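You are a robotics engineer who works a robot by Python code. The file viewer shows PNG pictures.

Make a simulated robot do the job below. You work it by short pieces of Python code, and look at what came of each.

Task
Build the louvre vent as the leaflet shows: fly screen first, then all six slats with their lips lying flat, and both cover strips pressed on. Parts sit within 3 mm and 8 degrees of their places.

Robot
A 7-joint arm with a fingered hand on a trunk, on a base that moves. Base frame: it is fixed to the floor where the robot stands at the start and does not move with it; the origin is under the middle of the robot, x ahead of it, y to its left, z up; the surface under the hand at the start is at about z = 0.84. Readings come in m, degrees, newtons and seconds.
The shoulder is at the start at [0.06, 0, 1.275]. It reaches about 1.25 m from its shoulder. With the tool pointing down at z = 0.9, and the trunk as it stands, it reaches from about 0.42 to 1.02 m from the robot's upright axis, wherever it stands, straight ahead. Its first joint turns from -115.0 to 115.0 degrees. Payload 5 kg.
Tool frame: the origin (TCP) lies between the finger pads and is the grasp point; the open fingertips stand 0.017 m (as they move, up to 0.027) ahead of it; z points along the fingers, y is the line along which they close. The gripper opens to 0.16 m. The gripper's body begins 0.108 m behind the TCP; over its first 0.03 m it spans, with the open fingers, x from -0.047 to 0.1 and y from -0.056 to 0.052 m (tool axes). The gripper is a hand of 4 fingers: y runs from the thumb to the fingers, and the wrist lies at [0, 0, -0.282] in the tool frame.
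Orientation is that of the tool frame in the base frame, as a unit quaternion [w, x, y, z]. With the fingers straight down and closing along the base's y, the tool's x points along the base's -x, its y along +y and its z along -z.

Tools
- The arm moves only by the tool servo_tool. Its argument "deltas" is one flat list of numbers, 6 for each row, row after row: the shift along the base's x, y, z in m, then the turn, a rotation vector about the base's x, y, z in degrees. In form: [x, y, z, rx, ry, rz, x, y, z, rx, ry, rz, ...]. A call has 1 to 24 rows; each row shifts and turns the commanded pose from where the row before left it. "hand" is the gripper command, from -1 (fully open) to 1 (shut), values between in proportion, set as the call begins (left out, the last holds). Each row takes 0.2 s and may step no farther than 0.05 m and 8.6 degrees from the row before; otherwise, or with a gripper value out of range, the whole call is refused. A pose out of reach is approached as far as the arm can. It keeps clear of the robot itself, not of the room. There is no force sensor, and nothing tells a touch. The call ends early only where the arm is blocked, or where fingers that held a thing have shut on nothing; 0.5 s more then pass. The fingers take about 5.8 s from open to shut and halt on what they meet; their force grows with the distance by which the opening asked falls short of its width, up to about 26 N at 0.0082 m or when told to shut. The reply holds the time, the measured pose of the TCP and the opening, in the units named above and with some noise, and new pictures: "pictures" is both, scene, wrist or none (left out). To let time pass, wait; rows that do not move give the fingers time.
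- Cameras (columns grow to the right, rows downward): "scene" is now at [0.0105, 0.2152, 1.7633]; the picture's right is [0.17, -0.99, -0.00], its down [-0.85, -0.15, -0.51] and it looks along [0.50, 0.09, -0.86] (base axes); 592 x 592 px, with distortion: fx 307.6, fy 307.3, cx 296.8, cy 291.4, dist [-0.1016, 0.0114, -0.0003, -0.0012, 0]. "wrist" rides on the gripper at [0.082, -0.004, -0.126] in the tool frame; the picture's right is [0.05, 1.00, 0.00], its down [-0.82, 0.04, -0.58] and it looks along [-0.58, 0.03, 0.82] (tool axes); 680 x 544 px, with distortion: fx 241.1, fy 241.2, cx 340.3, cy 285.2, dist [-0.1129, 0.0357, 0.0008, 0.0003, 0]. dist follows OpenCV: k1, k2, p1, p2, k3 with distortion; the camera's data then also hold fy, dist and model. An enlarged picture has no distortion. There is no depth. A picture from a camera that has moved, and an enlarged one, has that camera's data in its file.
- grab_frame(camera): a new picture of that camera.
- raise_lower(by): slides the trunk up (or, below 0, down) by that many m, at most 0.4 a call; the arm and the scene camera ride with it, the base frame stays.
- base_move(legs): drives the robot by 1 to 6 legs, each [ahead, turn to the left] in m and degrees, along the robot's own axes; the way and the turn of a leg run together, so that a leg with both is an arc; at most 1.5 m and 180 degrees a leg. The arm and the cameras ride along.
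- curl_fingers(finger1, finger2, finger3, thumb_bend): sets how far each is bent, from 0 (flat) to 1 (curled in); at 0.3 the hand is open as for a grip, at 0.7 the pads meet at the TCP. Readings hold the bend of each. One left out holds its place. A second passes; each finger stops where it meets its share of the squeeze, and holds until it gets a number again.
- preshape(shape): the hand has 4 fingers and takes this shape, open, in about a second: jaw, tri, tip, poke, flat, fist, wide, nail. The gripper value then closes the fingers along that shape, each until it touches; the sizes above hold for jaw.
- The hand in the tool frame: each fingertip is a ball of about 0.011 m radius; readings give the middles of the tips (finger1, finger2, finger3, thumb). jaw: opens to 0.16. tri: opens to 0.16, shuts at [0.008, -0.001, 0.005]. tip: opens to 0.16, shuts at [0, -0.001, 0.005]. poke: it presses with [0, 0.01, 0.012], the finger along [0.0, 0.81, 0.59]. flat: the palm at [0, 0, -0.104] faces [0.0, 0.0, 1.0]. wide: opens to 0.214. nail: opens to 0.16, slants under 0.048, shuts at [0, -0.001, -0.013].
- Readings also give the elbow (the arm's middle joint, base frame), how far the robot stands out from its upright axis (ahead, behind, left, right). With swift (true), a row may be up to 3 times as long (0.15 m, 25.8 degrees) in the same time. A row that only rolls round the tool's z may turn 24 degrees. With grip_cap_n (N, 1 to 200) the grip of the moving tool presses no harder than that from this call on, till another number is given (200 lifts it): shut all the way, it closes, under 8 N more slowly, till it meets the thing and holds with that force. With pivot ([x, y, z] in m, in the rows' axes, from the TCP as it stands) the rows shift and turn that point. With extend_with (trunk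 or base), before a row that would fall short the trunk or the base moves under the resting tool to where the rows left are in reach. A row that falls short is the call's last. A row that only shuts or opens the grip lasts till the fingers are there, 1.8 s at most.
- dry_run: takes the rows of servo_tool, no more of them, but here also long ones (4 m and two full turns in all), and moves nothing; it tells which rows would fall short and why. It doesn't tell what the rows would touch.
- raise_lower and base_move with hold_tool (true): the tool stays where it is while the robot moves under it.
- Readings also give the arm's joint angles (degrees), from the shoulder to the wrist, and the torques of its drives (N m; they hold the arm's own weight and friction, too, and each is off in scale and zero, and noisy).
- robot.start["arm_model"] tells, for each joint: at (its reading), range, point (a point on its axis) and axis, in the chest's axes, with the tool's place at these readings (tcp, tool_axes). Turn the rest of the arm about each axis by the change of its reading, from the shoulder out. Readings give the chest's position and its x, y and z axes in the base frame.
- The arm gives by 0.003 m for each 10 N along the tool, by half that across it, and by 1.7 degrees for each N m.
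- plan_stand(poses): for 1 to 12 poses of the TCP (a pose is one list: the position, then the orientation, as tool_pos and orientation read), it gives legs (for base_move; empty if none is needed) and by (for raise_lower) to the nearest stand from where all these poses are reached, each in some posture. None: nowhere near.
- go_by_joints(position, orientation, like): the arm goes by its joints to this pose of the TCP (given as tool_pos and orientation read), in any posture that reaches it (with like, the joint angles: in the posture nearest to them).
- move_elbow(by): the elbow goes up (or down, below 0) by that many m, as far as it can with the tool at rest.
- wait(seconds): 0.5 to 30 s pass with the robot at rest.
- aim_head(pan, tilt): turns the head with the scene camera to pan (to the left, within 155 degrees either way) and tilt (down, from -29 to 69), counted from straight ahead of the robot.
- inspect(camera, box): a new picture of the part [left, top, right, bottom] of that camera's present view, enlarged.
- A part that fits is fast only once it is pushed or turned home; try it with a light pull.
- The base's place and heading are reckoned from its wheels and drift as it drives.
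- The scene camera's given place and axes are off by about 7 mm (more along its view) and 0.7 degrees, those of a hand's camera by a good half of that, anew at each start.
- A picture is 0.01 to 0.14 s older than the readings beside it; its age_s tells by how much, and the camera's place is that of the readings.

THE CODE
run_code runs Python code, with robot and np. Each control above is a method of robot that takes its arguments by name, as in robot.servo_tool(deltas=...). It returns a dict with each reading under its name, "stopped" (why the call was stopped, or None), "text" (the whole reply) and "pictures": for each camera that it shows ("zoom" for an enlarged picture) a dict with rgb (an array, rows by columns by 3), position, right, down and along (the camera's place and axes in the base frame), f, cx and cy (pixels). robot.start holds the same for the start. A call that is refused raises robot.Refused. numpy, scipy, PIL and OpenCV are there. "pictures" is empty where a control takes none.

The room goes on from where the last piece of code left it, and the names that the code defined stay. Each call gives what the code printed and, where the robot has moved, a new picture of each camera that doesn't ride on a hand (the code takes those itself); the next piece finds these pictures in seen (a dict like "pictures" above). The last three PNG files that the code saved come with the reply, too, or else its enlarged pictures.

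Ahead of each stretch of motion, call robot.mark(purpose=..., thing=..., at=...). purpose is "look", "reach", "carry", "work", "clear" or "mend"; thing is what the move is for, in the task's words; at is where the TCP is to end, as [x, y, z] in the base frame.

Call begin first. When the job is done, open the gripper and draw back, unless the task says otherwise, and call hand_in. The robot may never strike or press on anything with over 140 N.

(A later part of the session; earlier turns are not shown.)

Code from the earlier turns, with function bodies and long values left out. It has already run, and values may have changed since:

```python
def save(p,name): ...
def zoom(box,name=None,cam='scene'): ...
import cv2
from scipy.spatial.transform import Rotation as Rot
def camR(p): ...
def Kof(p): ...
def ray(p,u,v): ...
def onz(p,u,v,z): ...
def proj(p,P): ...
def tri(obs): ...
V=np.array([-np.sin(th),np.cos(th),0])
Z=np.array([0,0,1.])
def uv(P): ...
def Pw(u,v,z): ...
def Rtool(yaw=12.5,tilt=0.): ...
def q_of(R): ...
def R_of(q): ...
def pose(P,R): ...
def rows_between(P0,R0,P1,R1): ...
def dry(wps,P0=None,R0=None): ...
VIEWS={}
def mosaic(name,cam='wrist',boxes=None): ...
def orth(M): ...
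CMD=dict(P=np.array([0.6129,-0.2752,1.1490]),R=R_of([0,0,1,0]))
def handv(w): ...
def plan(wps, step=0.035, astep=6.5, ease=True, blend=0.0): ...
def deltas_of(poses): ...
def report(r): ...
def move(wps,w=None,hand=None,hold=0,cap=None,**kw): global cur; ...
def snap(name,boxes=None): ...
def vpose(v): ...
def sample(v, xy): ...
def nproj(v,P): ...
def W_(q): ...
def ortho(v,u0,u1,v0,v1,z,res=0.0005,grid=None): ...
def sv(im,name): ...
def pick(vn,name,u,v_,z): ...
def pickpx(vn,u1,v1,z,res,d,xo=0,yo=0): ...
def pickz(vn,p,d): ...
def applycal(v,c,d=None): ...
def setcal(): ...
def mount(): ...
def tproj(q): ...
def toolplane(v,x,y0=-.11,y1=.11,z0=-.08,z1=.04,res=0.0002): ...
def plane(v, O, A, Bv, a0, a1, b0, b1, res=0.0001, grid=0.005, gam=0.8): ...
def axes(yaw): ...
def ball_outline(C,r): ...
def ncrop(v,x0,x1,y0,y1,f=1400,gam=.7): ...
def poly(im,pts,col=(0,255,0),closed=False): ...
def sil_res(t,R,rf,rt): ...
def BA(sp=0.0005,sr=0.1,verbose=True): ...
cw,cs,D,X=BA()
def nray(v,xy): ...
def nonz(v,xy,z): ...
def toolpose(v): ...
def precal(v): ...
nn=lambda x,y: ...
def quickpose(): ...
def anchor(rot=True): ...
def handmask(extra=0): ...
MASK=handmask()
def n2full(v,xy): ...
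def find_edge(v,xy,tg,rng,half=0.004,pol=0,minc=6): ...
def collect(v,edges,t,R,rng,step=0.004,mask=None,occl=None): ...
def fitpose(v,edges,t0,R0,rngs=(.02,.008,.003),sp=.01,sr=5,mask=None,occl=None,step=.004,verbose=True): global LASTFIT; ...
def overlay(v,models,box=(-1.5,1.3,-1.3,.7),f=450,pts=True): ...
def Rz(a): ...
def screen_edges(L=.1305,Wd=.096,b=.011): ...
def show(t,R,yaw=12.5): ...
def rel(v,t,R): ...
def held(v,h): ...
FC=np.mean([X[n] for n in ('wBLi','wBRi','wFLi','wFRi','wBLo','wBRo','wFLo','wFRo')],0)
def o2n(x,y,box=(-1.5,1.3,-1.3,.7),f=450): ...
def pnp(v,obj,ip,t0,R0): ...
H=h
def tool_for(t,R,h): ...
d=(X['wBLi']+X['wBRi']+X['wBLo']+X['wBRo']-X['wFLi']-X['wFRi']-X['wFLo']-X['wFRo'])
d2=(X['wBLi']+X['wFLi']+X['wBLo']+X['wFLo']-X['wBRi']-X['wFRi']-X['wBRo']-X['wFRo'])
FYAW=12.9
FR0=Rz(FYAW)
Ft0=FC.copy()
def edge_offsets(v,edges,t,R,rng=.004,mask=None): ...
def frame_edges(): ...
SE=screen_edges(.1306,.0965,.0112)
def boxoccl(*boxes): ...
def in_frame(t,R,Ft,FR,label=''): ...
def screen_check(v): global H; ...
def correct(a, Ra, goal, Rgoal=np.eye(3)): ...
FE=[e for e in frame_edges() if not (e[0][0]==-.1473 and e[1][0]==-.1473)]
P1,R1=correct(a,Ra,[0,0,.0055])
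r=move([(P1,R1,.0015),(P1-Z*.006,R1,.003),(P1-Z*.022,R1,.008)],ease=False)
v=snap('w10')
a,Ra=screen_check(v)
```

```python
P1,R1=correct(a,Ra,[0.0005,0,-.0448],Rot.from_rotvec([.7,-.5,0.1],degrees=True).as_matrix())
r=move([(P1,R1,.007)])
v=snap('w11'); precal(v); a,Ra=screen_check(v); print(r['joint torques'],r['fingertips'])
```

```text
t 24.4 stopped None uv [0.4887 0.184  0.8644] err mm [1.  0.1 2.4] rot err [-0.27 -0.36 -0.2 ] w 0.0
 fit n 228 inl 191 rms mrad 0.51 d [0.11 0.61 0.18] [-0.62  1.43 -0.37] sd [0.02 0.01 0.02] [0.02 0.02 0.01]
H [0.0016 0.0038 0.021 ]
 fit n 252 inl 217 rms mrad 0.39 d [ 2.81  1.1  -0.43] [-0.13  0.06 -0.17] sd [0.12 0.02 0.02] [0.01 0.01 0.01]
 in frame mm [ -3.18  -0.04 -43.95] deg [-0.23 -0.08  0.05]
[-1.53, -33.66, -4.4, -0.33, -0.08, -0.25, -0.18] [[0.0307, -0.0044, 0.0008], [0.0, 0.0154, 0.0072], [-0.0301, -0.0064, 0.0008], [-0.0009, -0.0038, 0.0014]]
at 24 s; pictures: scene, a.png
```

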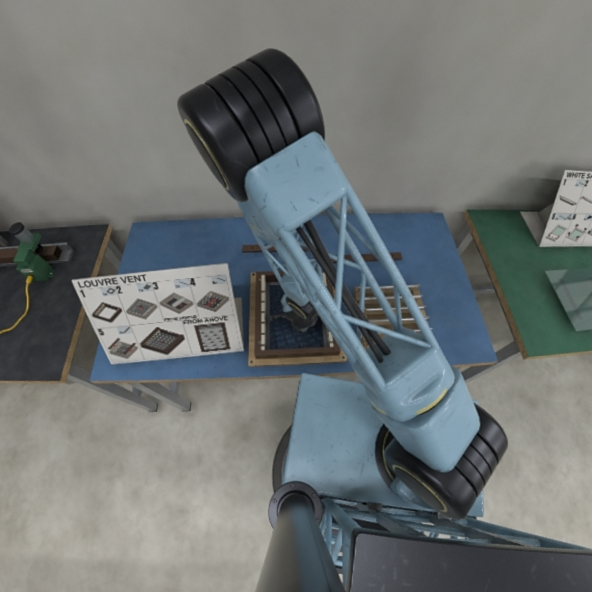

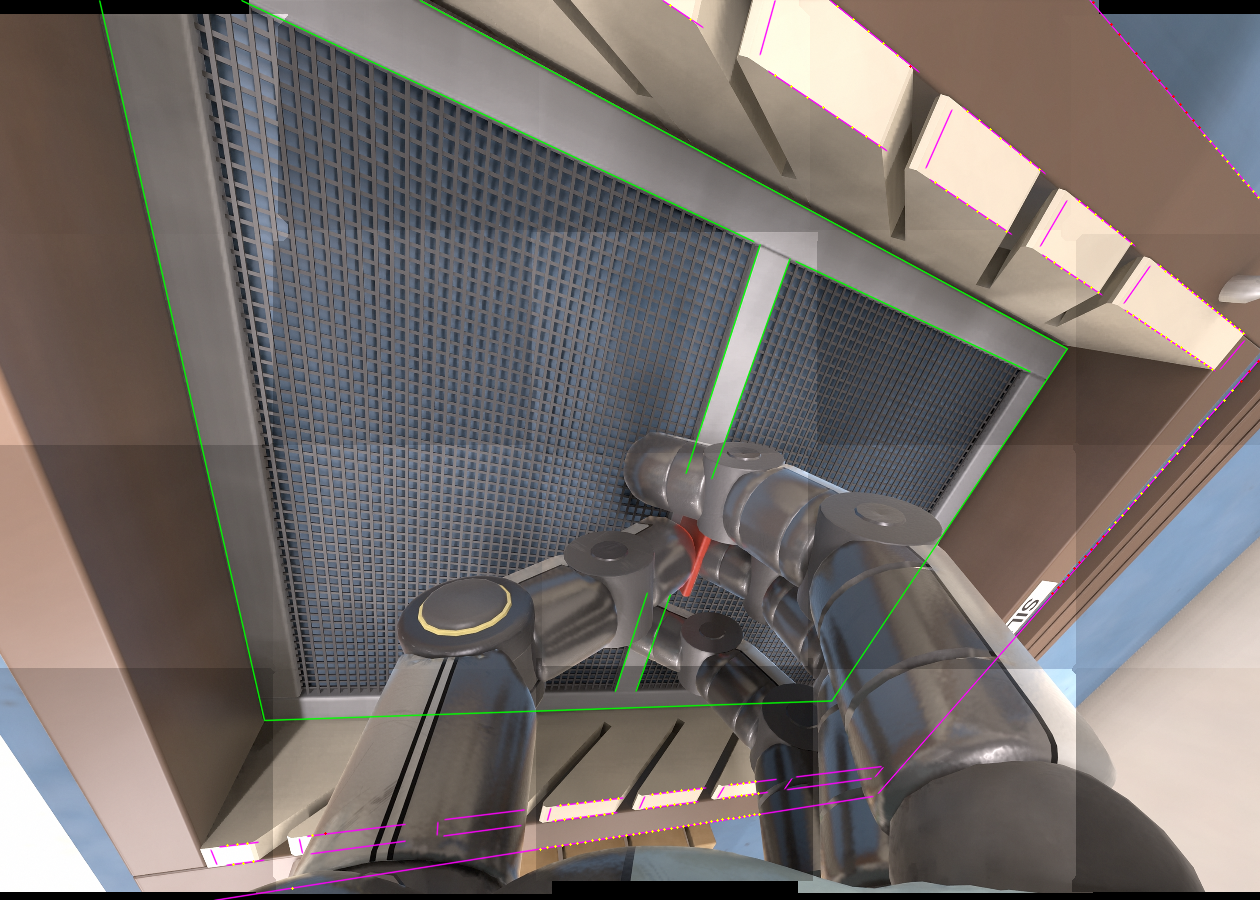

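```python
piv=CMD['P']+CMD['R']@np.array([0,.008,.004])
Rr=Rot.from_rotvec(FR0[:,1]*13,degrees=True).as_matrix()@CMD['R']; Rr=Rz(-6)@Rr; print(uv(Rr[:,2]),uv(CMD['R'][:,2]))
Pr=piv-Rr@np.array([0,0,.005])+Z*.004
robot.mark(purpose='clear',thing='fly screen',at=[float(x) for x in Pr+Z*.03])
r=move([(Pr,Rr),(Pr+Z*.003,Rr,.001),(Pr+Z*.03,Rtool(16,3),.012)],w=0.026,astep=5,ease=False)
v=snap('w12'); precal(v); print(r['fingertips'],r['bend'])
t,R=fitpose(v,SE,Ft0-Z*.0445,FR0,rngs=(.03,.012,.005,.003),mask=handmask(20)); in_frame(t,R,Ft0,FR0)
```

```text
[ 0.0723  0.066  -0.9952] [ 0.2872  0.0747 -0.955 ]
t 26.7 stopped None uv [0.4968 0.1853 0.8991] err mm [ 0.9 -0.6 -0.4] rot err [ 0.22 -0.13  0.11] w 0.0251
[[0.0302, 0.0229, 0.0062], [-0.0003, 0.0246, 0.0066], [-0.0301, 0.0234, 0.0065], [-0.0001, -0.026, 0.0035]] [0.64, 0.63, 0.64, 0.64]
 fit n 195 inl 177 rms mrad 0.28 d [1.85 2.46 0.24] [-0.17  0.15  0.13] sd [0.02 0.01 0.03] [0.03 0.02 0.01]
 in frame mm [  1.85   2.46 -44.26] deg [-0.17  0.15  0.13]
at 27 s; pictures: scene, a.png
```

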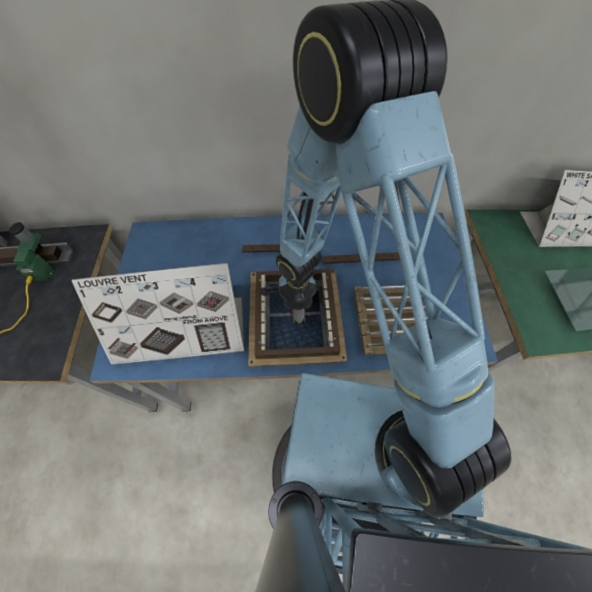

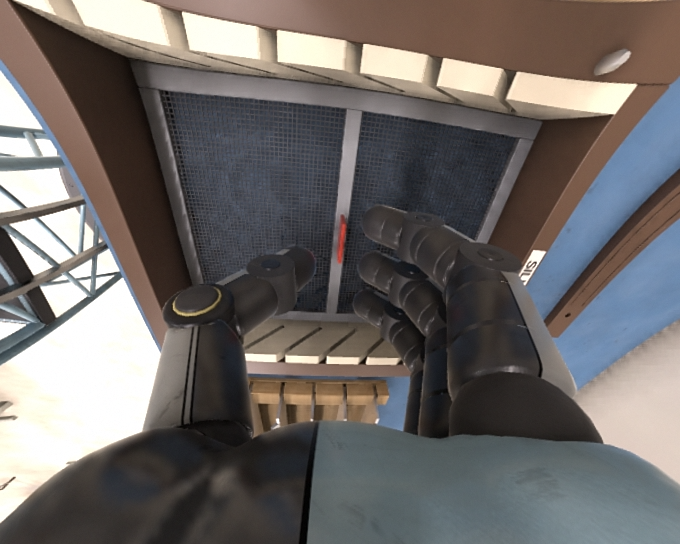

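```python
def frame_edges():
    E=[]
    for s in (1,-1):
        segs=[(.0724,.1322)]+[(.0724-.03692*k,.065-.03692*(k-1)) for k in range(1,6)]+[(-.1321,.065-.1846)]
        for a0,a1 in segs:
            E+=[((a0+.002,s*.1081,0),(a1-.002,s*.1081,0),(0,-s,0)),((a0+.002,s*.098,0),(a1-.002,s*.098,0),(0,s,0))]
            E+=[((a0,s*b,0),(a0,s*(b+.0015),0),(1,0,0)) for b in np.arange(.0992,.106,.0015)]
        E+=[((.1322,s*b,0),(.1322,s*(b+.0015),0),(-1,0,0)) for b in np.arange(.0992,.106,.0015)]
    return E
FE=frame_edges()
def fitframe(v,occl=None,mask=None,**k):
    return fitpose(v,FE,Ft0,FR0,rngs=(.025,.012,.005,.003),sp=.001,sr=.1,mask=MASK if mask is None else mask,occl=occl,step=.003,**k)
for n in ('w9','w10','w11','w12'):
    Ft,FR=fitframe(VIEWS[n],mask=handmask(15))
v=VIEWS['w12']; print(edge_offsets(v,FE,Ft,FR,.004,handmask(15))); in_frame(t,R,Ft,FR,'screen')
sv(np.vstack([plane(v,Ft+FR[:,1]*s*.098,FR[:,0],FR[:,2],-.135,.135,-.055,.012,.0002,.01) for s in (1,-1)]),'a.png')
sv(plane(v,Ft,FR[:,0],FR[:,1],-.15,.15,.09,.135,.0002,.01),'b.png')
# slat profile from the rack pictures
s1=(X['s1L']+X['s1R'])/2; d=X['s1L']-X['s1R']; ryaw=np.degrees(np.arctan2(d[1],d[0]))-90; print(uv(s1),ryaw,np.linalg.norm(d))
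ur,vr=axes(ryaw)
sv(np.hstack([plane(VIEWS['w0'],X['s1R'],ur,Z,-.018,.012,-.055,.015,.0001),plane(VIEWS['w0'],X['s1R']+vr*.012,ur,Z,-.018,.012,-.055,.015,.0001),plane(VIEWS['w2'],X['s1L'],ur,Z,-.018,.012,-.055,.015,.0001),plane(VIEWS['w2'],X['s1L']-vr*.012,ur,Z,-.018,.012,-.055,.015,.0001)]),'c.png')
```

```text
fit n 116 inl 101 rms mrad 0.19 d [ 0.43  0.78 -1.66] [-0.36  0.13 -0.09] sd [0.03 0.02 0.03] [0.02 0.02 0.01]
 fit n 171 inl 165 rms mrad 0.3 d [-1.21  0.47 -0.2 ] [-0.3  -0.25  0.01] sd [0.04 0.02 0.02] [0.02 0.01 0.01]
 fit n 157 inl 149 rms mrad 0.27 d [-0.6   1.29 -0.6 ] [-0.29  0.05 -0.16] sd [0.04 0.02 0.02] [0.01 0.01 0.01]
 fit n 111 inl 86 rms mrad 0.34 d [-0.38 -0.2  -1.48] [0.15 0.11 0.09] sd [0.03 0.02 0.02] [0.01 0.02 0.01]
{(0, np.float64(-132.1)): (-131.76, 2), (0, np.float64(-112.2)): (-112.2, 5), (0, np.float64(-75.3)): (-75.28, 5), (0, np.float64(-38.4)): (-38.42, 10), (0, np.float64(-1.4)): (-1.35, 10), (0, np.float64(35.5)): (35.66, 10), (0, np.float64(72.4)): (72.41, 5), (0, np.float64(132.2)): (131.89, 1), (1, np.float64(-108.1)): (-108.16, 29), (1, np.float64(-98.0)): (-97.86, 24), (1, np.float64(98.0)): (97.98, 53)}
screen in frame mm [  2.32   2.55 -42.78] deg [-0.31  0.04  0.04]
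[ 0.5688 -0.132   0.89  ] 12.97244956884441 0.21364907978834724
at 27 s; pictures: a.png, b.png, c.png
```

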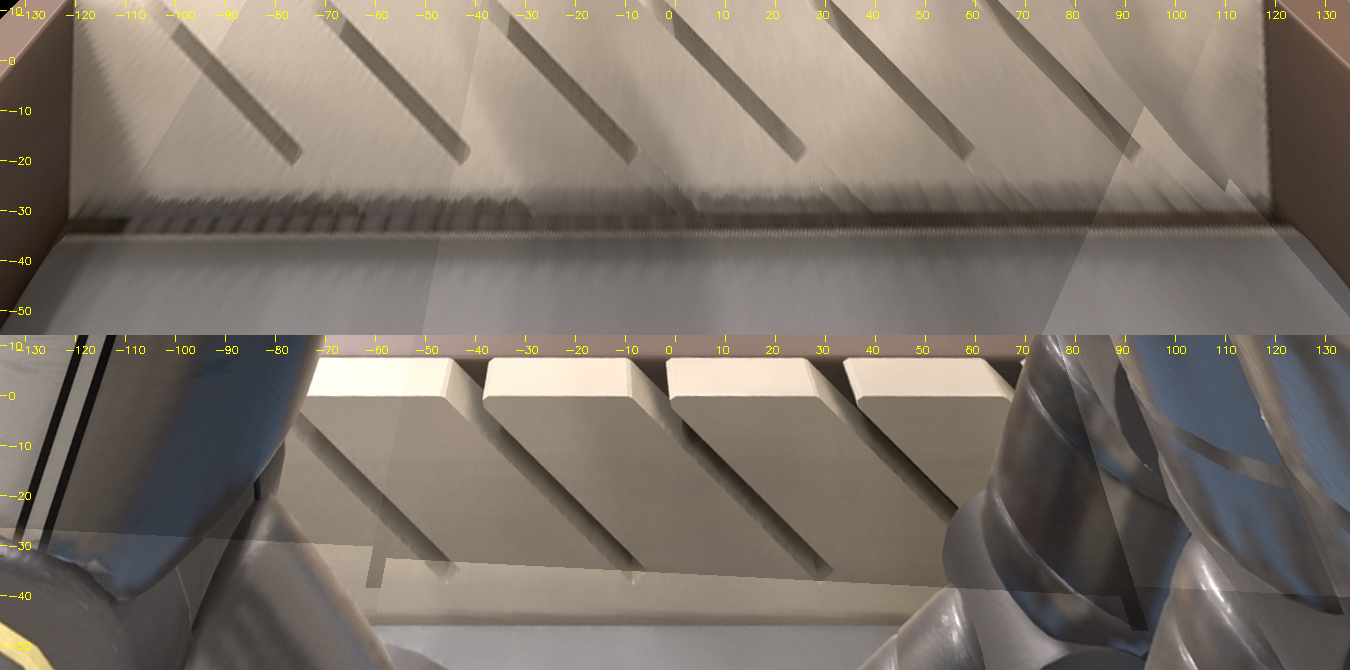

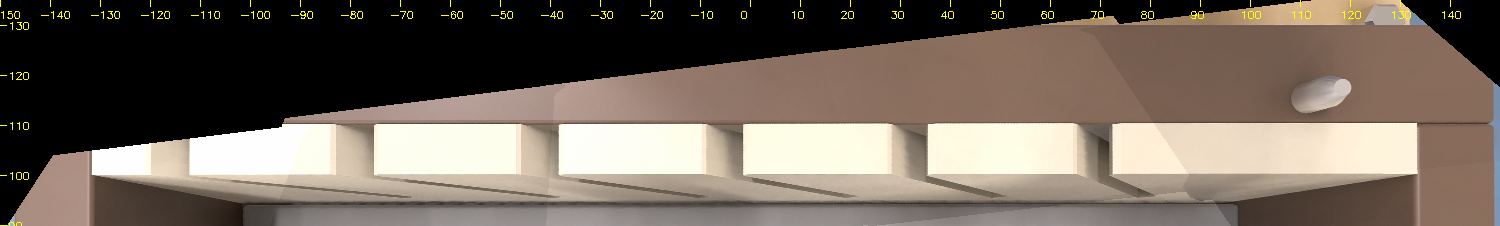

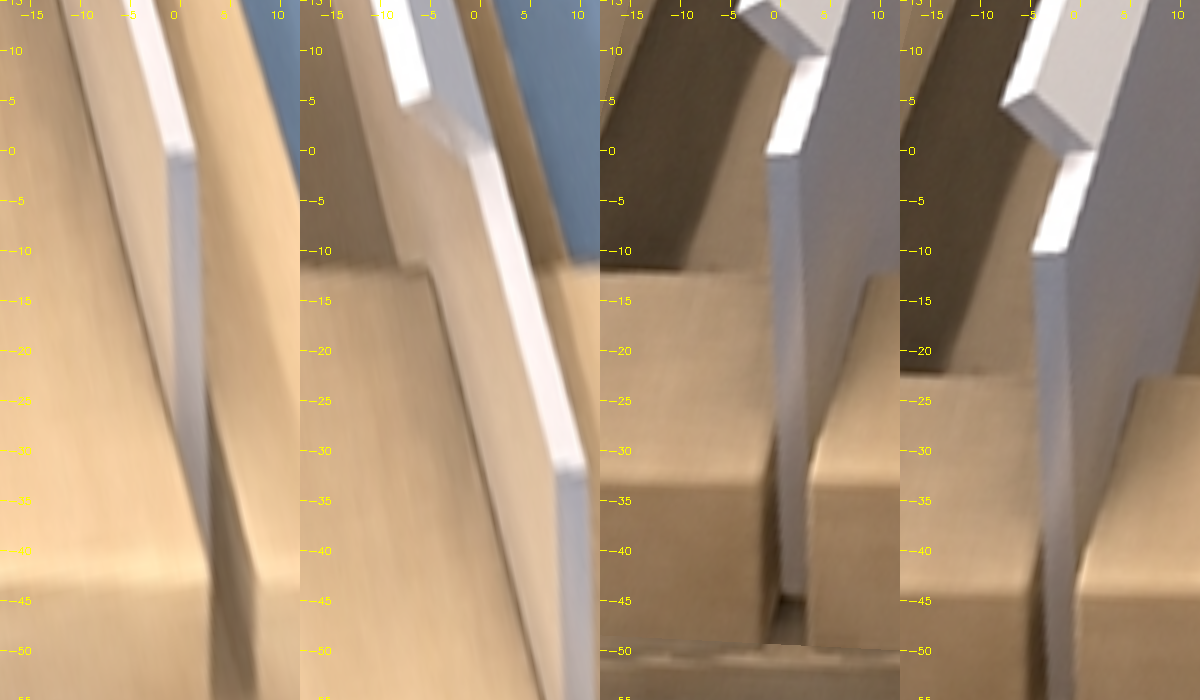

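```python
FES=[e for e in FE if not (abs(e[0][1])==.098 and abs(e[1][1])==.098)]
_fe=find_edge
def fitframe(v,occl=None,mask=None,**k):
    global find_edge
    mask=MASK if mask is None else mask
    find_edge=lambda *a,**kw:_fe(*a,minc=45,**kw)
    try: t,R=fitpose(v,FES,Ft0,FR0,rngs=(.035,.015,.006),sp=.001,sr=.1,mask=mask,occl=occl,step=.003,verbose=False)
    finally: find_edge=_fe
    t,R=fitpose(v,FE,t,R,rngs=(.004,.003),sp=.001,sr=.1,mask=mask,occl=occl,step=.003,**k)
    in_frame(t,R,Ft0,FR0,' frame vs prior'); return t,R
for n in ('w9','w10','w11','w12'):
    Ft,FR=fitframe(VIEWS[n],mask=handmask(15))
in_frame(t,R,Ft,FR,'screen')
ims=[toolplane(VIEWS[n],.0125,-.10,.08,-.08,.02)[0] for n in ('w5','w6')]
sv(np.vstack(ims),'a.png')
```

```text
fit n 115 inl 102 rms mrad 0.22 d [ 0.01  0.01 -0.01] [-0.    0.02  0.  ] sd [0.03 0.02 0.03] [0.02 0.02 0.01]
 frame vs prior in frame mm [ 0.44  0.78 -1.66] deg [-0.36  0.13 -0.09]
 fit n 171 inl 165 rms mrad 0.31 d [-0.15 -0.05  0.06] [ 0.03 -0.01  0.  ] sd [0.04 0.02 0.02] [0.02 0.01 0.01]
 frame vs prior in frame mm [-1.2   0.48 -0.2 ] deg [-0.3  -0.25  0.01]
 fit n 156 inl 148 rms mrad 0.27 d [-0.53 -0.2   0.18] [ 0.14 -0.01 -0.02] sd [0.04 0.02 0.02] [0.01 0.01 0.01]
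 frame vs prior in frame mm [-0.59  1.29 -0.61] deg [-0.29  0.05 -0.16]
 fit n 193 inl 188 rms mrad 0.18 d [ 0.09  0.08 -0.13] [-0.12  0.23  0.05] sd [0.02 0.01 0.02] [0.01 0.02 0.  ]
 frame vs prior in frame mm [-0.32  2.08 -0.61] deg [-0.32  0.07  0.14]
screen in frame mm [  2.23   0.62 -43.64] deg [ 0.15  0.07 -0.  ]
at 27 s; pictures: a.png
```

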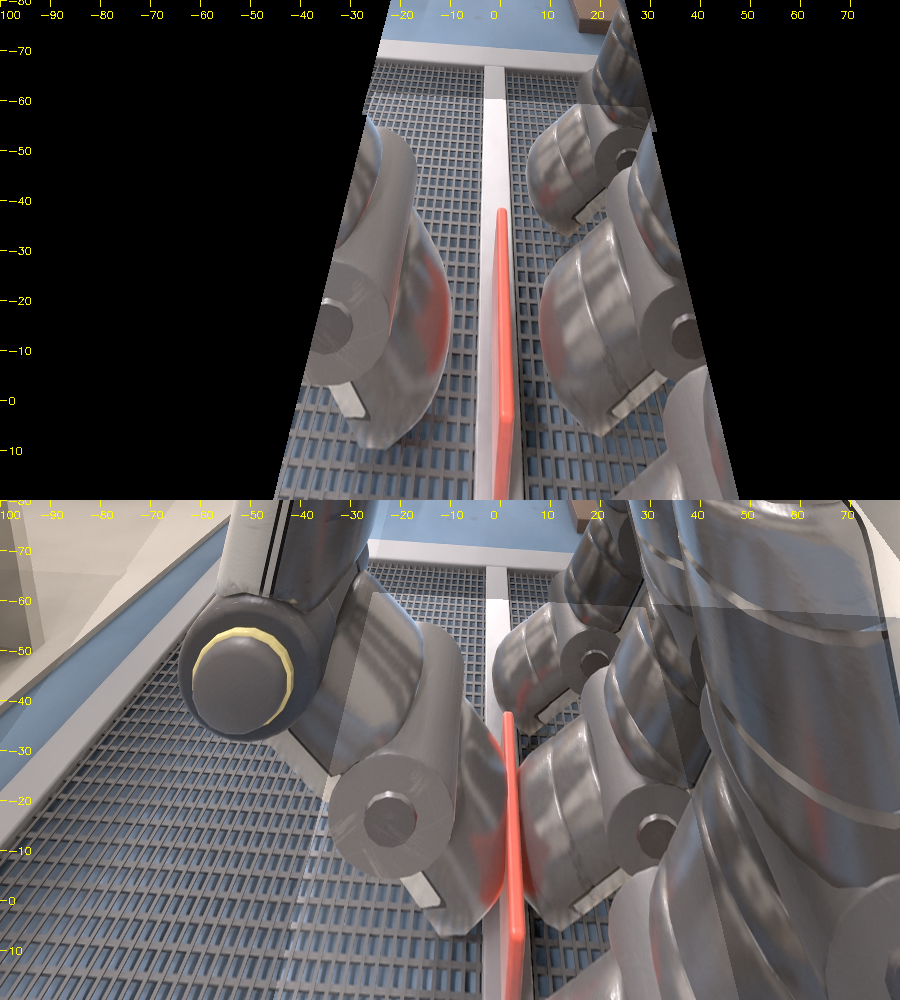

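```python
def Ry(a): return Rot.from_euler('y',a,degrees=True).as_matrix()
RK=[s1-ur*.0398*k for k in range(6)]; print([np.round(uv((X['s%dL'%k]+X['s%dR'%k])/2)*1000,1) for k in range(1,6)])
LFa=lambda k:.065-.03692*k
for k in range(6):
    ps=[pose(RK[k]+ur*.01,Rtool(13,-3)),pose(RK[k]+ur*.01+Z*.06,Rtool(13,-3)),pose(Ft0+FR0@[LFa(k),0,.02],Rtool(13,42)),pose(Ft0+FR0@[LFa(k)-.03,0,.06],Rtool(13,42))]
    print(k,robot.plan_stand(poses=ps)['text'].replace('\n',' '))
```

```text
[array([ 568.8, -132. ,  890. ]), array([ 528.8, -132.3,  889.9]), array([ 488.8, -132.6,  890. ]), array([ 448.9, -133. ,  889.9]), array([ 409. , -133.4,  889.9])]
0 legs: [] by: 0.0
1 legs: [] by: 0.1
2 legs: [] by: 0.1
3 legs: [] by: 0.2
4 legs: [] by: 0.2
5 legs: [] by: 0.2
at 27 s; pictures: scene
```

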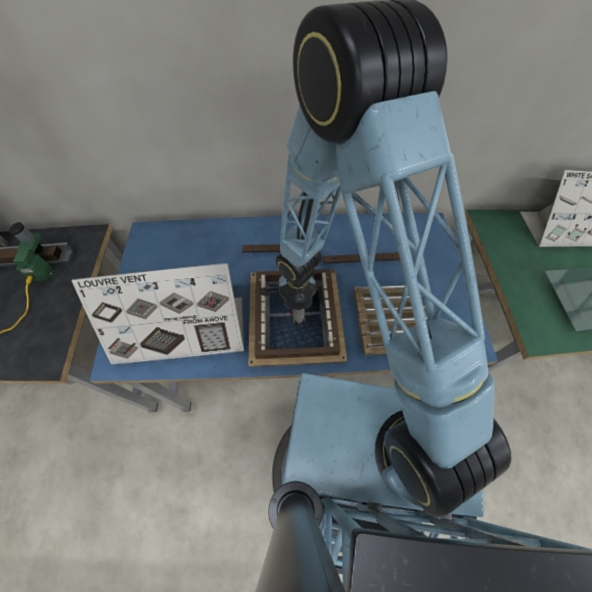

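```python
RK=[s1-ur*.03995*k for k in range(6)]
THUMB=np.array([0,-.0255,.0036])
def at_thumb(Pt,R): return Pt-R@THUMB,R
RG=Rtool(ryaw,-3)
robot.mark(purpose='reach',thing='slat',at=[float(x) for x in at_thumb(RK[0]-ur*.0163-Z*.0073,RG)[0]])
cur=robot.raise_lower(by=0.23,hold_tool=True); report(cur); print(cur['text'])
```

```text
t 30.6 stopped None uv [0.4968 0.185  0.8973] err mm [ 0.9 -0.9 -2.2] rot err [ 0.22 -0.13  0.11] w 0.0251
t: 30.6
tool_pos: [0.445, 0.2881, 0.8973]
orientation: [0.015, 0.601, 0.799, 0.023]
width: 0.0251
shape: jaw
bend: [0.64, 0.63, 0.64, 0.64]
fingertips: [[0.0302, 0.0229, 0.0062], [-0.0003, 0.0246, 0.0066], [-0.0301, 0.0234, 0.0065], [-0.0001, -0.026, 0.0035]]
joint angles: [-42.8, 69.3, -5.5, 118.3, -21.0, -11.1, 45.8]
joint torques: [-0.31, -42.03, -2.76, -0.05, 0.14, -0.29, -0.34]
elbow: [0.4174, 0.3224, 1.6401]
trunk travel left (down, up): [-0.86, 0.13]
robot x, y, heading: [0.0025, 0.0023, -0.0]
stands out: [0.524, 0.31, 0.412, 0.35]
chest position: [0.0008, 0.0002, 1.5037]
chest axes: [[1.0, 0.0, -0.0001], [0.0, 1.0, -0.0003], [0.0001, 0.0003, 1.0]]
head pan, tilt: [9.8, 59.4]
at 31 s; pictures: scene
```

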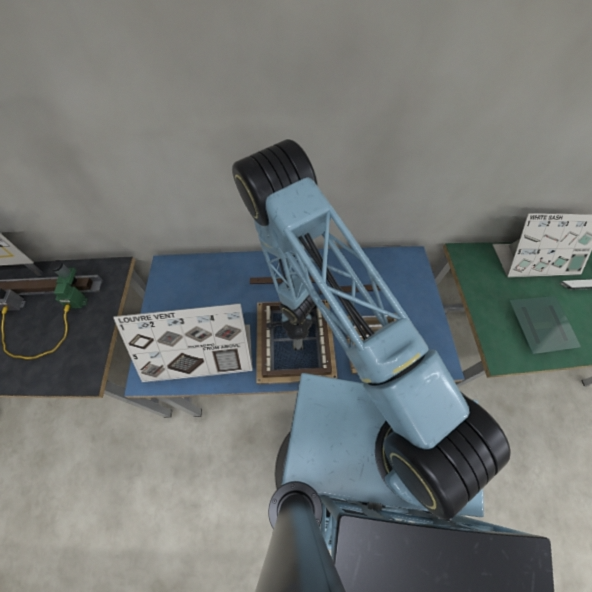

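```python
CMD['P']=CMD['P']-Z*.0015
Ph,Rh=at_thumb(RK[0]-ur*.023+Z*.03,RG)
wps=[(CMD['P']+Z*.035-V*.02,CMD['R']),(Ph+V*.05+Z*.012,RG),(Ph,Rh)]
print(dry(wps,CMD['P'],CMD['R']))
r=move(wps,step=.04,blend=.8); print(r['joint angles'])
def box_edges(t,R,lo,hi):
    E=[];c=[lo,hi]
    for ax in range(3):
        o=[i for i in range(3) if i!=ax]
        for i in (0,1):
            for j in (0,1):
                p=np.zeros(3);p[o[0]]=c[i][o[0]];p[o[1]]=c[j][o[1]];q=p.copy();p[ax]=lo[ax];q[ax]=hi[ax];E.append((t+R@p,t+R@q))
    return E
SBOX=[(np.zeros(3),np.eye(3),np.array([-.0015,-.1069,-.045]),np.array([.0015,.1069,0])),(np.array([.0015,0,0]),Ry(-45),np.array([-.003,-.095,0]),np.array([0,.095,.0092]))]
def slat_edges():
    E=[]
    for e in box_edges(*SBOX[0]):
        if e[0][2]==0 and e[1][2]==0 and e[0][1]!=e[1][1]:
            x=e[0][0]; E+=[((x,s*b,0),(x,s*(b+.002),0)) for s in (1,-1) for b in np.arange(.096,.105,.002)]
            if x>0: E.append(((x,-.094,0),(x,.094,0)))
        elif e[0][0]!=e[1][0] and e[0][2]==0:
            E+=[((x,e[0][1],0),(x+.001,e[0][1],0)) for x in (-.001,-.0005,0)]
        else: E.append(e)
    for e in box_edges(*SBOX[1]):
        if max(e[0][2],e[1][2])>.002: E.append(e)
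    return E
LE=slat_edges()
def slat_boxes(t,R,m=-.0003): return [(t+R@b[0],R@b[1],b[2]-m,b[3]+m) for b in SBOX]
def boxoccl(*boxes):
    def f(v,P):
        o,_=vpose(v); hit=np.zeros(len(P),bool)
        for t,R,lo,hi in boxes:
            o_=R.T@(o-t); d=(P-o)@R; d=np.where(np.abs(d)<1e-9,1e-9,d)
            t0=(np.array(lo)-o_)/d;t1=(np.array(hi)-o_)/d; a=np.minimum(t0,t1).max(1); b=np.maximum(t0,t1).min(1)
            hit|=(a<b)&(a<1)&(b>0)
        return hit
    return f
COL=[[x,y,x+120,y+96] for x in (215,325) for y in (0,90,180,270,335)]
v=snap('g0',COL); precal(v)
global_R=Rz(ryaw)@Ry(-1.7)
sv(overlay(v,[(LE,RK[0],global_R,(0,255,0))],box=(-.5,.4,-1.2,.4),f=800,pts=False),'b.png')
```

```text
every row is in reach
fingertips at the last pose, as now bent (base frame): [[0.602, 0.028, 0.916], [0.61, -0.001, 0.916], [0.616, -0.03, 0.916], [0.561, -0.012, 0.921]]
t 33.0 stopped None uv [ 0.5721 -0.1336  0.9236] err mm [ 0.7 -1.6  1.3] rot err [ 0.17 -0.08  0.03] w 0.0251
[4.6, 66.7, 4.6, 110.5, -40.4, 7.5, 24.6]
at 33 s; pictures: scene, a.png, b.png
```

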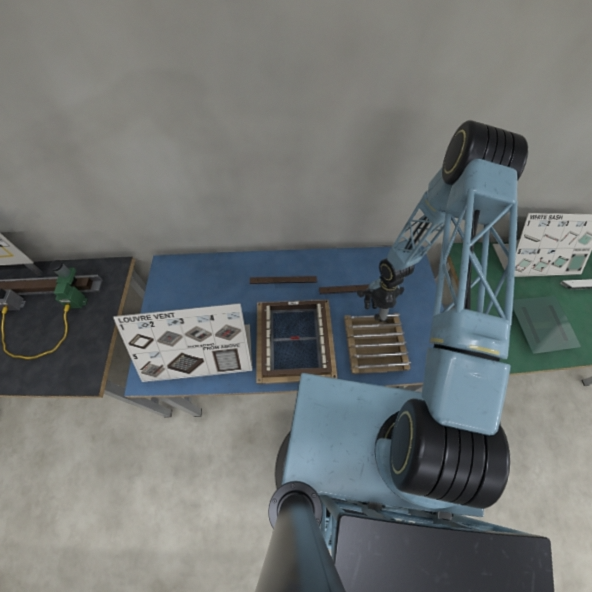

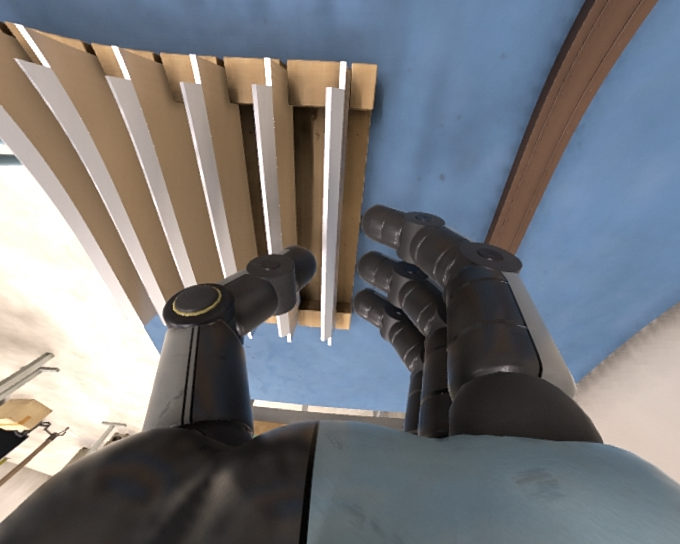

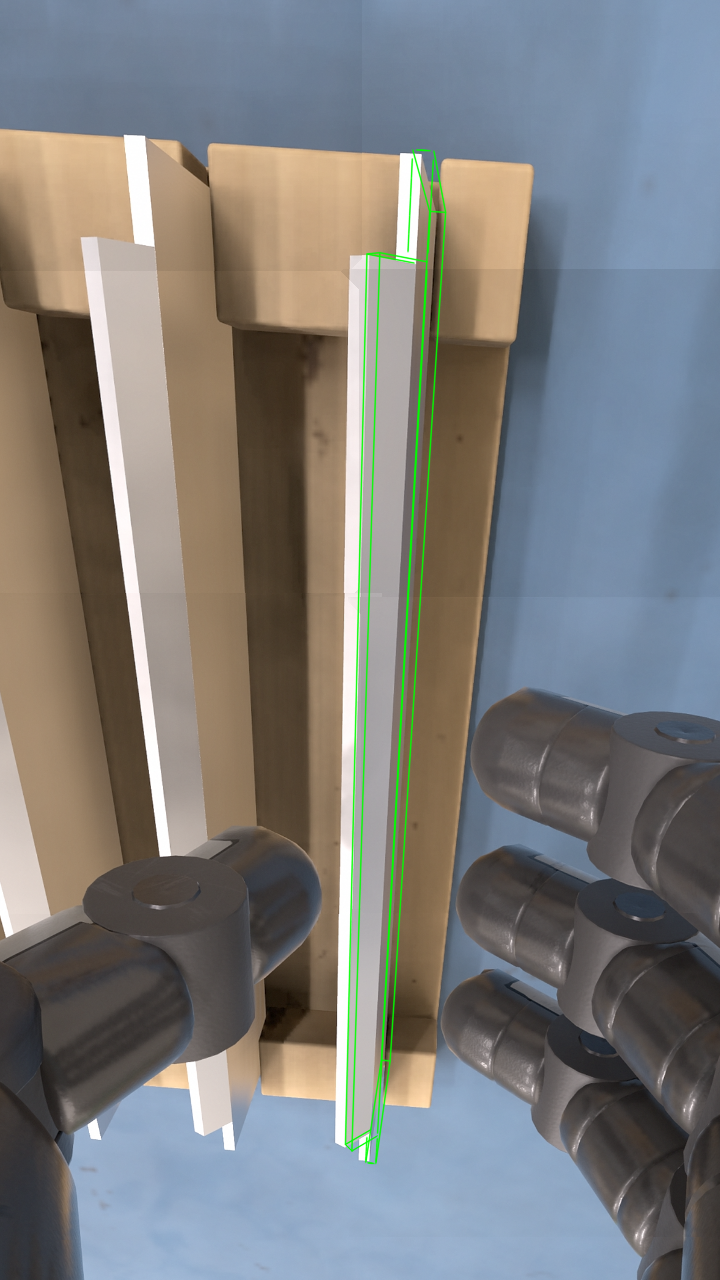

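```python
def edge_samples(edges,step=.006):
    Q=[];T=[]
    for e in edges:
        a,b=np.array(e[0],float),np.array(e[1],float); L=np.linalg.norm(b-a); m=max(1 if L<.004 else 3,int(L/step))
        for i in range(m): Q.append(a+(b-a)*(i+.5)/m);T.append((b-a)/L)
    return np.array(Q),np.array(T)
def coarse(v,edges,t0,R0,sd,occf=None,mask=None,f=600,seed=0,N=700,cap=12):
    rs=np.random.RandomState(seed); Q,T=edge_samples(edges); xy=nproj(v,t0+Q@R0.T)
    ok=np.linalg.norm(xy,axis=1)<1.7; pf=np.round(n2full(v,np.clip(xy,-2,2))).astype(int)
    ok&=(pf[:,0]>=0)&(pf[:,0]<680)&(pf[:,1]>=0)&(pf[:,1]<544)
    if mask is not None: ok&=mask[np.clip(pf[:,1],0,543),np.clip(pf[:,0],0,679)]==0
    Q,T,xy=Q[ok],T[ok],xy[ok]; lo=xy.min(0)-.1;hi=xy.max(0)+.1
    im,_=ncrop(v,lo[0],hi[0],lo[1],hi[1],f=f,gam=1); im=im.astype(np.float32)
    tg=nproj(v,t0+(Q+T*.001)@R0.T)-xy; tg/=np.linalg.norm(tg,axis=1)[:,None]; n=np.c_[-tg[:,1],tg[:,0]]
    sd=np.r_[np.array(sd[:3])/1000,np.radians(sd[3:])]; Xs=rs.randn(N*3,6)*sd
    for it,(sg,sc) in enumerate(((2.5,.3),(2.5,.2),(2,.12),(1.5,.07),(1.2,.04),(1,.02),(1,0))):
        b=cv2.GaussianBlur(im,(0,0),sg); gx=cv2.Sobel(b,-1,1,0)/8*sg; gy=cv2.Sobel(b,-1,0,1)/8*sg
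        Rs=R0@Rot.from_rotvec(Xs[:,3:]).as_matrix(); ts=t0+Xs[:,:3]@R0.T
        P=ts[:,None]+np.einsum('nij,mj->nmi',Rs,Q); p=((nproj(v,P)-lo)*f).astype(np.float32)
        g=cv2.remap(gx,p[...,0],p[...,1],cv2.INTER_LINEAR)*n[None,:,:1]+cv2.remap(gy,p[...,0],p[...,1],cv2.INTER_LINEAR)*n[None,:,1:]
        g=np.linalg.norm(g,axis=2); g=g/(g+cap)
        if occf is not None:
            for i in range(len(Xs)): g[i,occf(ts[i],Rs[i])(v,P[i])]=0.15
        score=g.mean(1)-0.001*((Xs/sd)**2).sum(1); o=np.argsort(-score)[:max(3,30-5*it)]
        best=(ts[o[0]],Rs[o[0]],score[o[0]]); Xs=np.vstack([Xs[o],Xs[o][rs.randint(len(o),size=N)]+rs.randn(N,6)*sd*sc])
    return best
def fitslat(v,t0,R0,sd=(2,1.5,1.5,.3,1,.3),mask=None,extra=(),verbose=True):
    occf=lambda t,R:boxoccl(*slat_boxes(t,R),*extra)
    t,R,sc=max((coarse(v,LE,t0,R0,sd,occf,mask,seed=s) for s in range(2)),key=lambda b:b[2])
    if verbose: print(' coarse',round(float(sc),3))
    return fitpose(v,LE,t,R,rngs=(.005,.003,.002),sp=.0005,sr=.5,mask=mask,occl=occf(t,R),step=.004,verbose=verbose)
t,R=fitslat(v,RK[0],global_R); in_frame(t,R,RK[0],Rz(ryaw),'slat vs prior')
def slatpic(v,models,name='b.png'):
    t,R=models[0][1:3]; ims=[]
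    for y,hw,f in ((.09,.25,1300),(-.085,.17,1911)):
        c=nproj(v,t+R@np.array([0,y,-.012])); ims.append(overlay(v,models,box=(c[0]-hw,c[0]+hw,c[1]-hw,c[1]+hw),f=f)[:648,:648])
    sv(np.hstack(ims),name)
slatpic(v,[(LE,t,R,(0,255,0))])
```

```text
coarse 0.523
 fit n 177 inl 174 rms mrad 0.34 d [ 0.17  0.08 -0.63] [-0.24  0.19  0.07] sd [0.02 0.04 0.15] [0.08 0.02 0.01]
slat vs prior in frame mm [-1.86 -0.21 -1.05] deg [-0.04 -1.74 -0.06]
at 33 s; pictures: b.png
```

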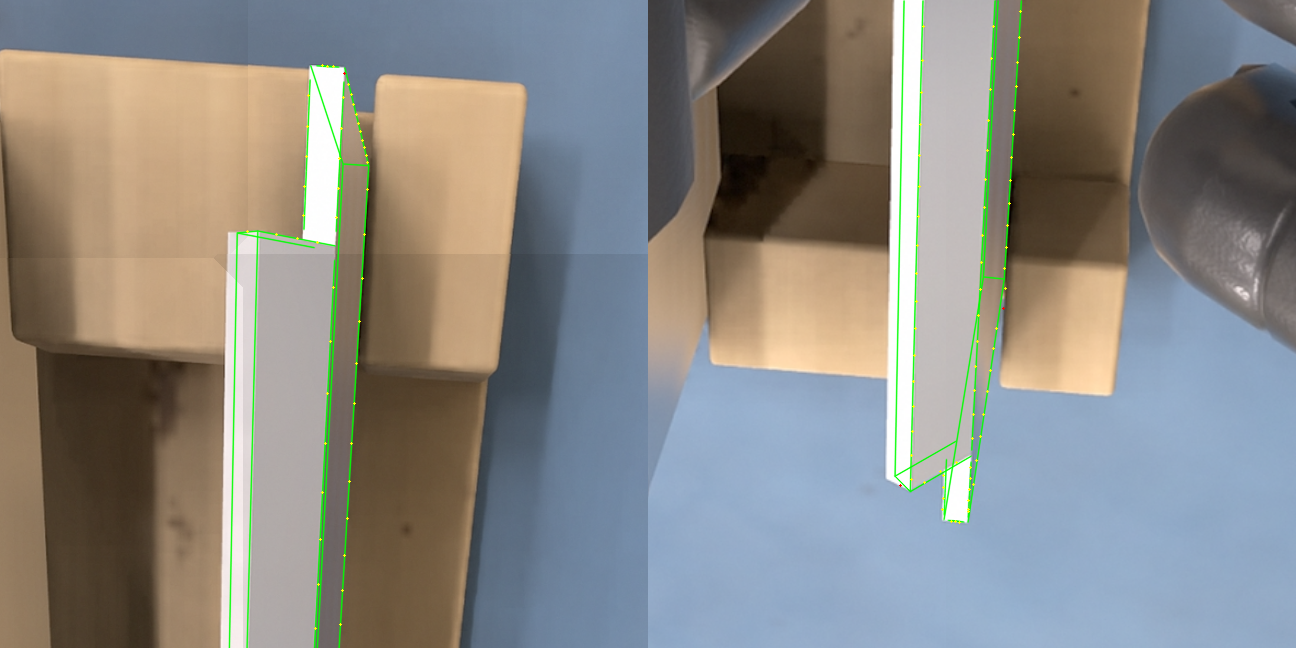

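```python
LC=np.array([-.008,0,.0044]); LT=np.array([-.005,0,.0065]); LO=np.array([.0015,0,0]); LI=np.array([-.0015,0,-.0015]); ey=np.array([0,1.,0])
LE=[e for e in slat_edges() if max(e[0][2],e[1][2])<=1e-9]+[(LC-ey*.095,LC+ey*.095),(LT-ey*.095,LT+ey*.095)]+[(a+s*ey*.095,b+s*ey*.095) for s in (1,-1) for a,b in ((LC,LT),(LT,LO),(LC,LI))]
t,R=fitslat(v,t,R,sd=(.5,.5,.5,.2,.3,.2)); in_frame(t,R,RK[0],Rz(ryaw),'slat vs prior')
def via_view(v,P,R):
    # command that brings the tool to pose (P,R) given in the coordinates of view v
    Pa,Ra=toolpose(v); return v['cmd']['P']+(P-Pa), R
def thumb_in_slat(v,t,R,tips):
    P,Rt=toolpose(v); q=(P+np.array(tips)@Rt.T-t)@R; print('tips in slat mm',np.round(q*1000,1).tolist()); return q
thumb_in_slat(v,t,R,cur['fingertips'])
Rs=Rz(ryaw)@Ry(-1.7)
wps=[via_view(v,*at_thumb(t+Rs@np.array(q),RG))+(st,) for q,st in (([-.0225,0,.003],.012),([-.0168,0,-.0073],.005))]
r=move(wps,cap=12,ease=False)
v=snap('g0b',COL); precal(v); t,R=fitslat(v,t,R); thumb_in_slat(v,t,R,cur['fingertips']); slatpic(v,[(LE,t,R,(0,255,0))])
def tippic(v,t,R,name='c.png'):
    im,f=ncrop(v,-.45,.3,-.4,.25,f=1200)
    for C,r_ in zip(v['read']['fingertips'],(.011,.011,.011,.0126)): poly(im,f(ball_outline(np.array(C),r_)))
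    sv(im,name)
tippic(v,t,R)
```

```text
coarse 0.595
 fit n 250 inl 245 rms mrad 0.5 d [ 0.01 -0.01  0.07] [-0.03 -0.04  0.01] sd [0.02 0.04 0.12] [0.08 0.02 0.01]
slat vs prior in frame mm [-1.86 -0.21 -1.05] deg [-0.07 -1.74 -0.07]
tips in slat mm [[27.9, 29.8, 25.3], [29.7, -0.7, 24.7], [28.6, -30.5, 24.8], [-20.5, -0.7, 31.9]]
t 34.4 stopped None uv [ 0.5785 -0.1325  0.8843] err mm [ 2.7 -1.   1. ] rot err [ 0.08 -0.15  0.03] w 0.0251
 coarse 0.571
 fit n 247 inl 224 rms mrad 0.45 d [-0.   -0.08  0.15] [ 0.03 -0.16 -0.01] sd [0.01 0.03 0.07] [0.05 0.02 0.01]
tips in slat mm [[31.1, 30.2, -14.3], [32.8, -0.3, -14.8], [31.7, -30.1, -14.6], [-17.4, -0.3, -7.7]]
at 34 s; pictures: scene, a.png, b.png, c.png
```

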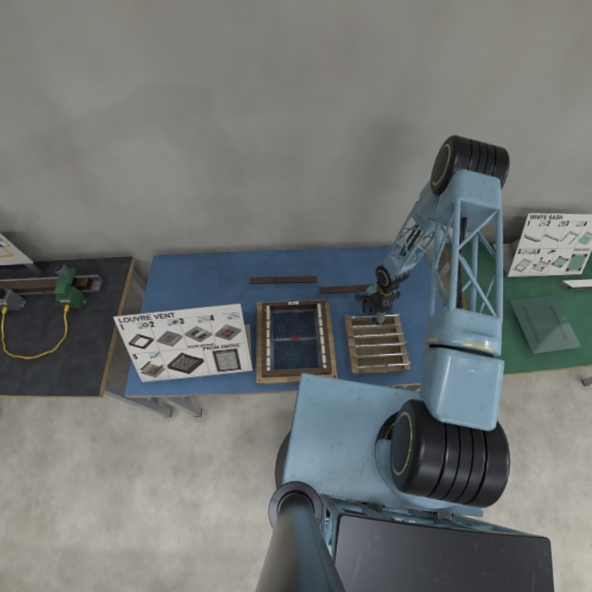

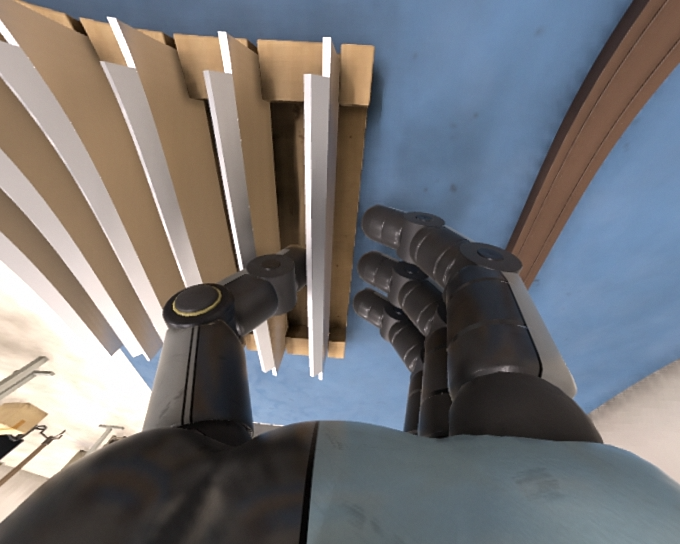

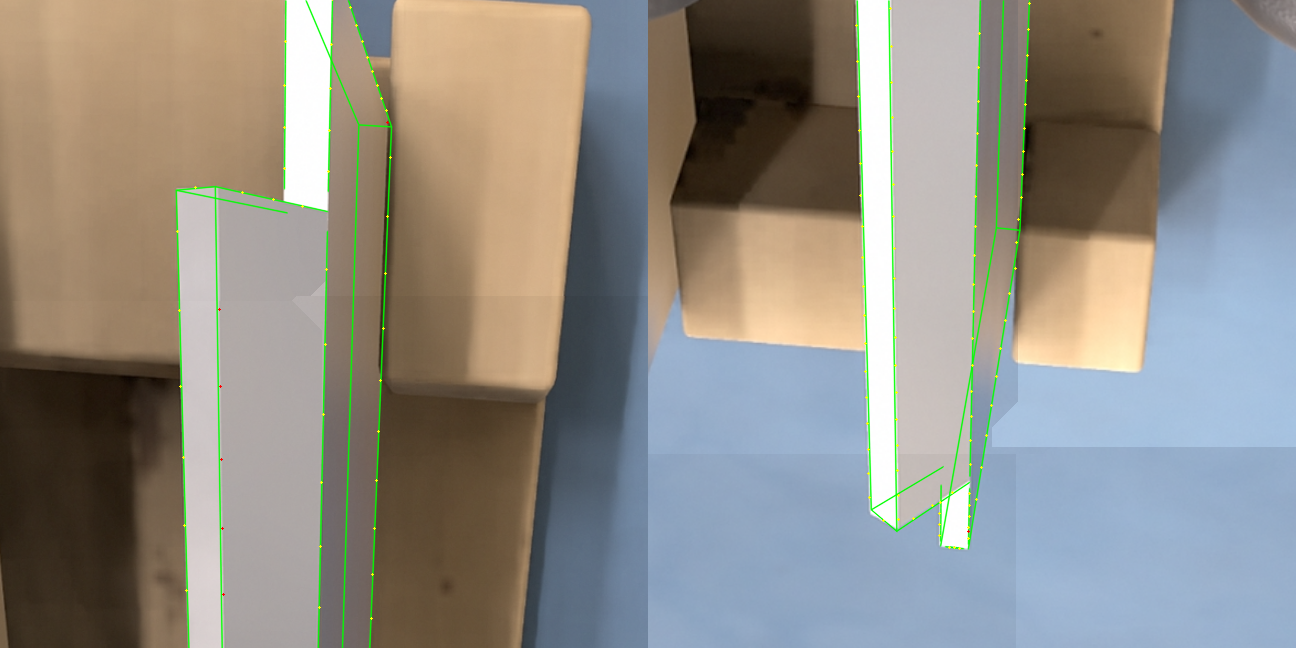

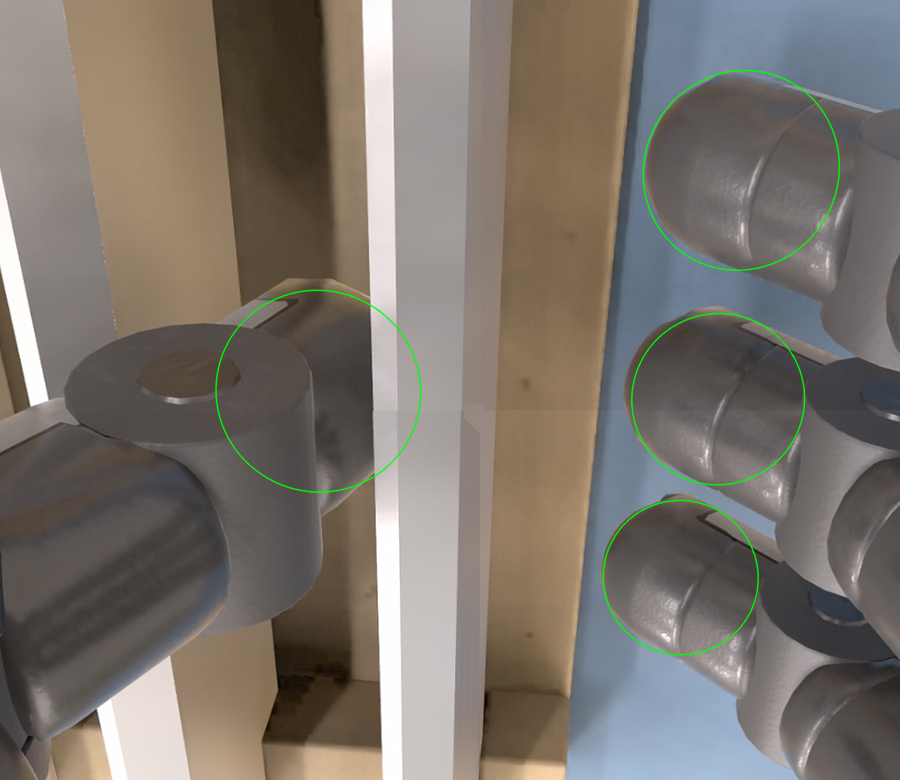

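```python
def curl(f=None,th=None):
    global cur
    a={}
    if f is not None: a.update(finger1=f,finger2=f,finger3=f)
    if th is not None: a['thumb_bend']=th
    cur=robot.curl_fingers(**a); report(cur); print(cur['bend'],cur['fingertips'])
curl(.80,.667)
v=snap('g0c',COL); precal(v); t,R=fitslat(v,t,R,sd=(2,1,1.5,.4,2,.4),mask=None); in_frame(t,R,RK[0],Rz(ryaw),'slat vs prior'); thumb_in_slat(v,t,R,cur['fingertips']); slatpic(v,[(LE,t,R,(0,255,0))]); tippic(v,t,R)
```

```text
t 35.7 stopped None uv [ 0.5784 -0.1325  0.8843] err mm [ 2.6 -1.1  1. ] rot err [ 0.24 -0.17  0.1 ] w 0.0242
[0.74, 0.74, 0.74, 0.66] [[0.0297, 0.0034, -0.0006], [0.0002, 0.0011, -0.001], [-0.031, 0.0019, -0.0002], [0.0002, -0.0208, 0.0044]]
 coarse 0.588
 fit n 245 inl 231 rms mrad 0.4 d [ 0.2  -0.4   3.99] [-0.89  0.3   0.03] sd [0.01 0.04 0.2 ] [0.14 0.02 0.01]
slat vs prior in frame mm [ 1.17 -0.46  4.7 ] deg [-0.41  4.97 -0.1 ]
tips in slat mm [[11.7, 30.3, -9.0], [9.5, 0.8, -8.9], [10.4, -30.4, -9.8], [-12.2, 0.8, -15.1]]
at 36 s; pictures: scene, a.png, b.png, c.png
```

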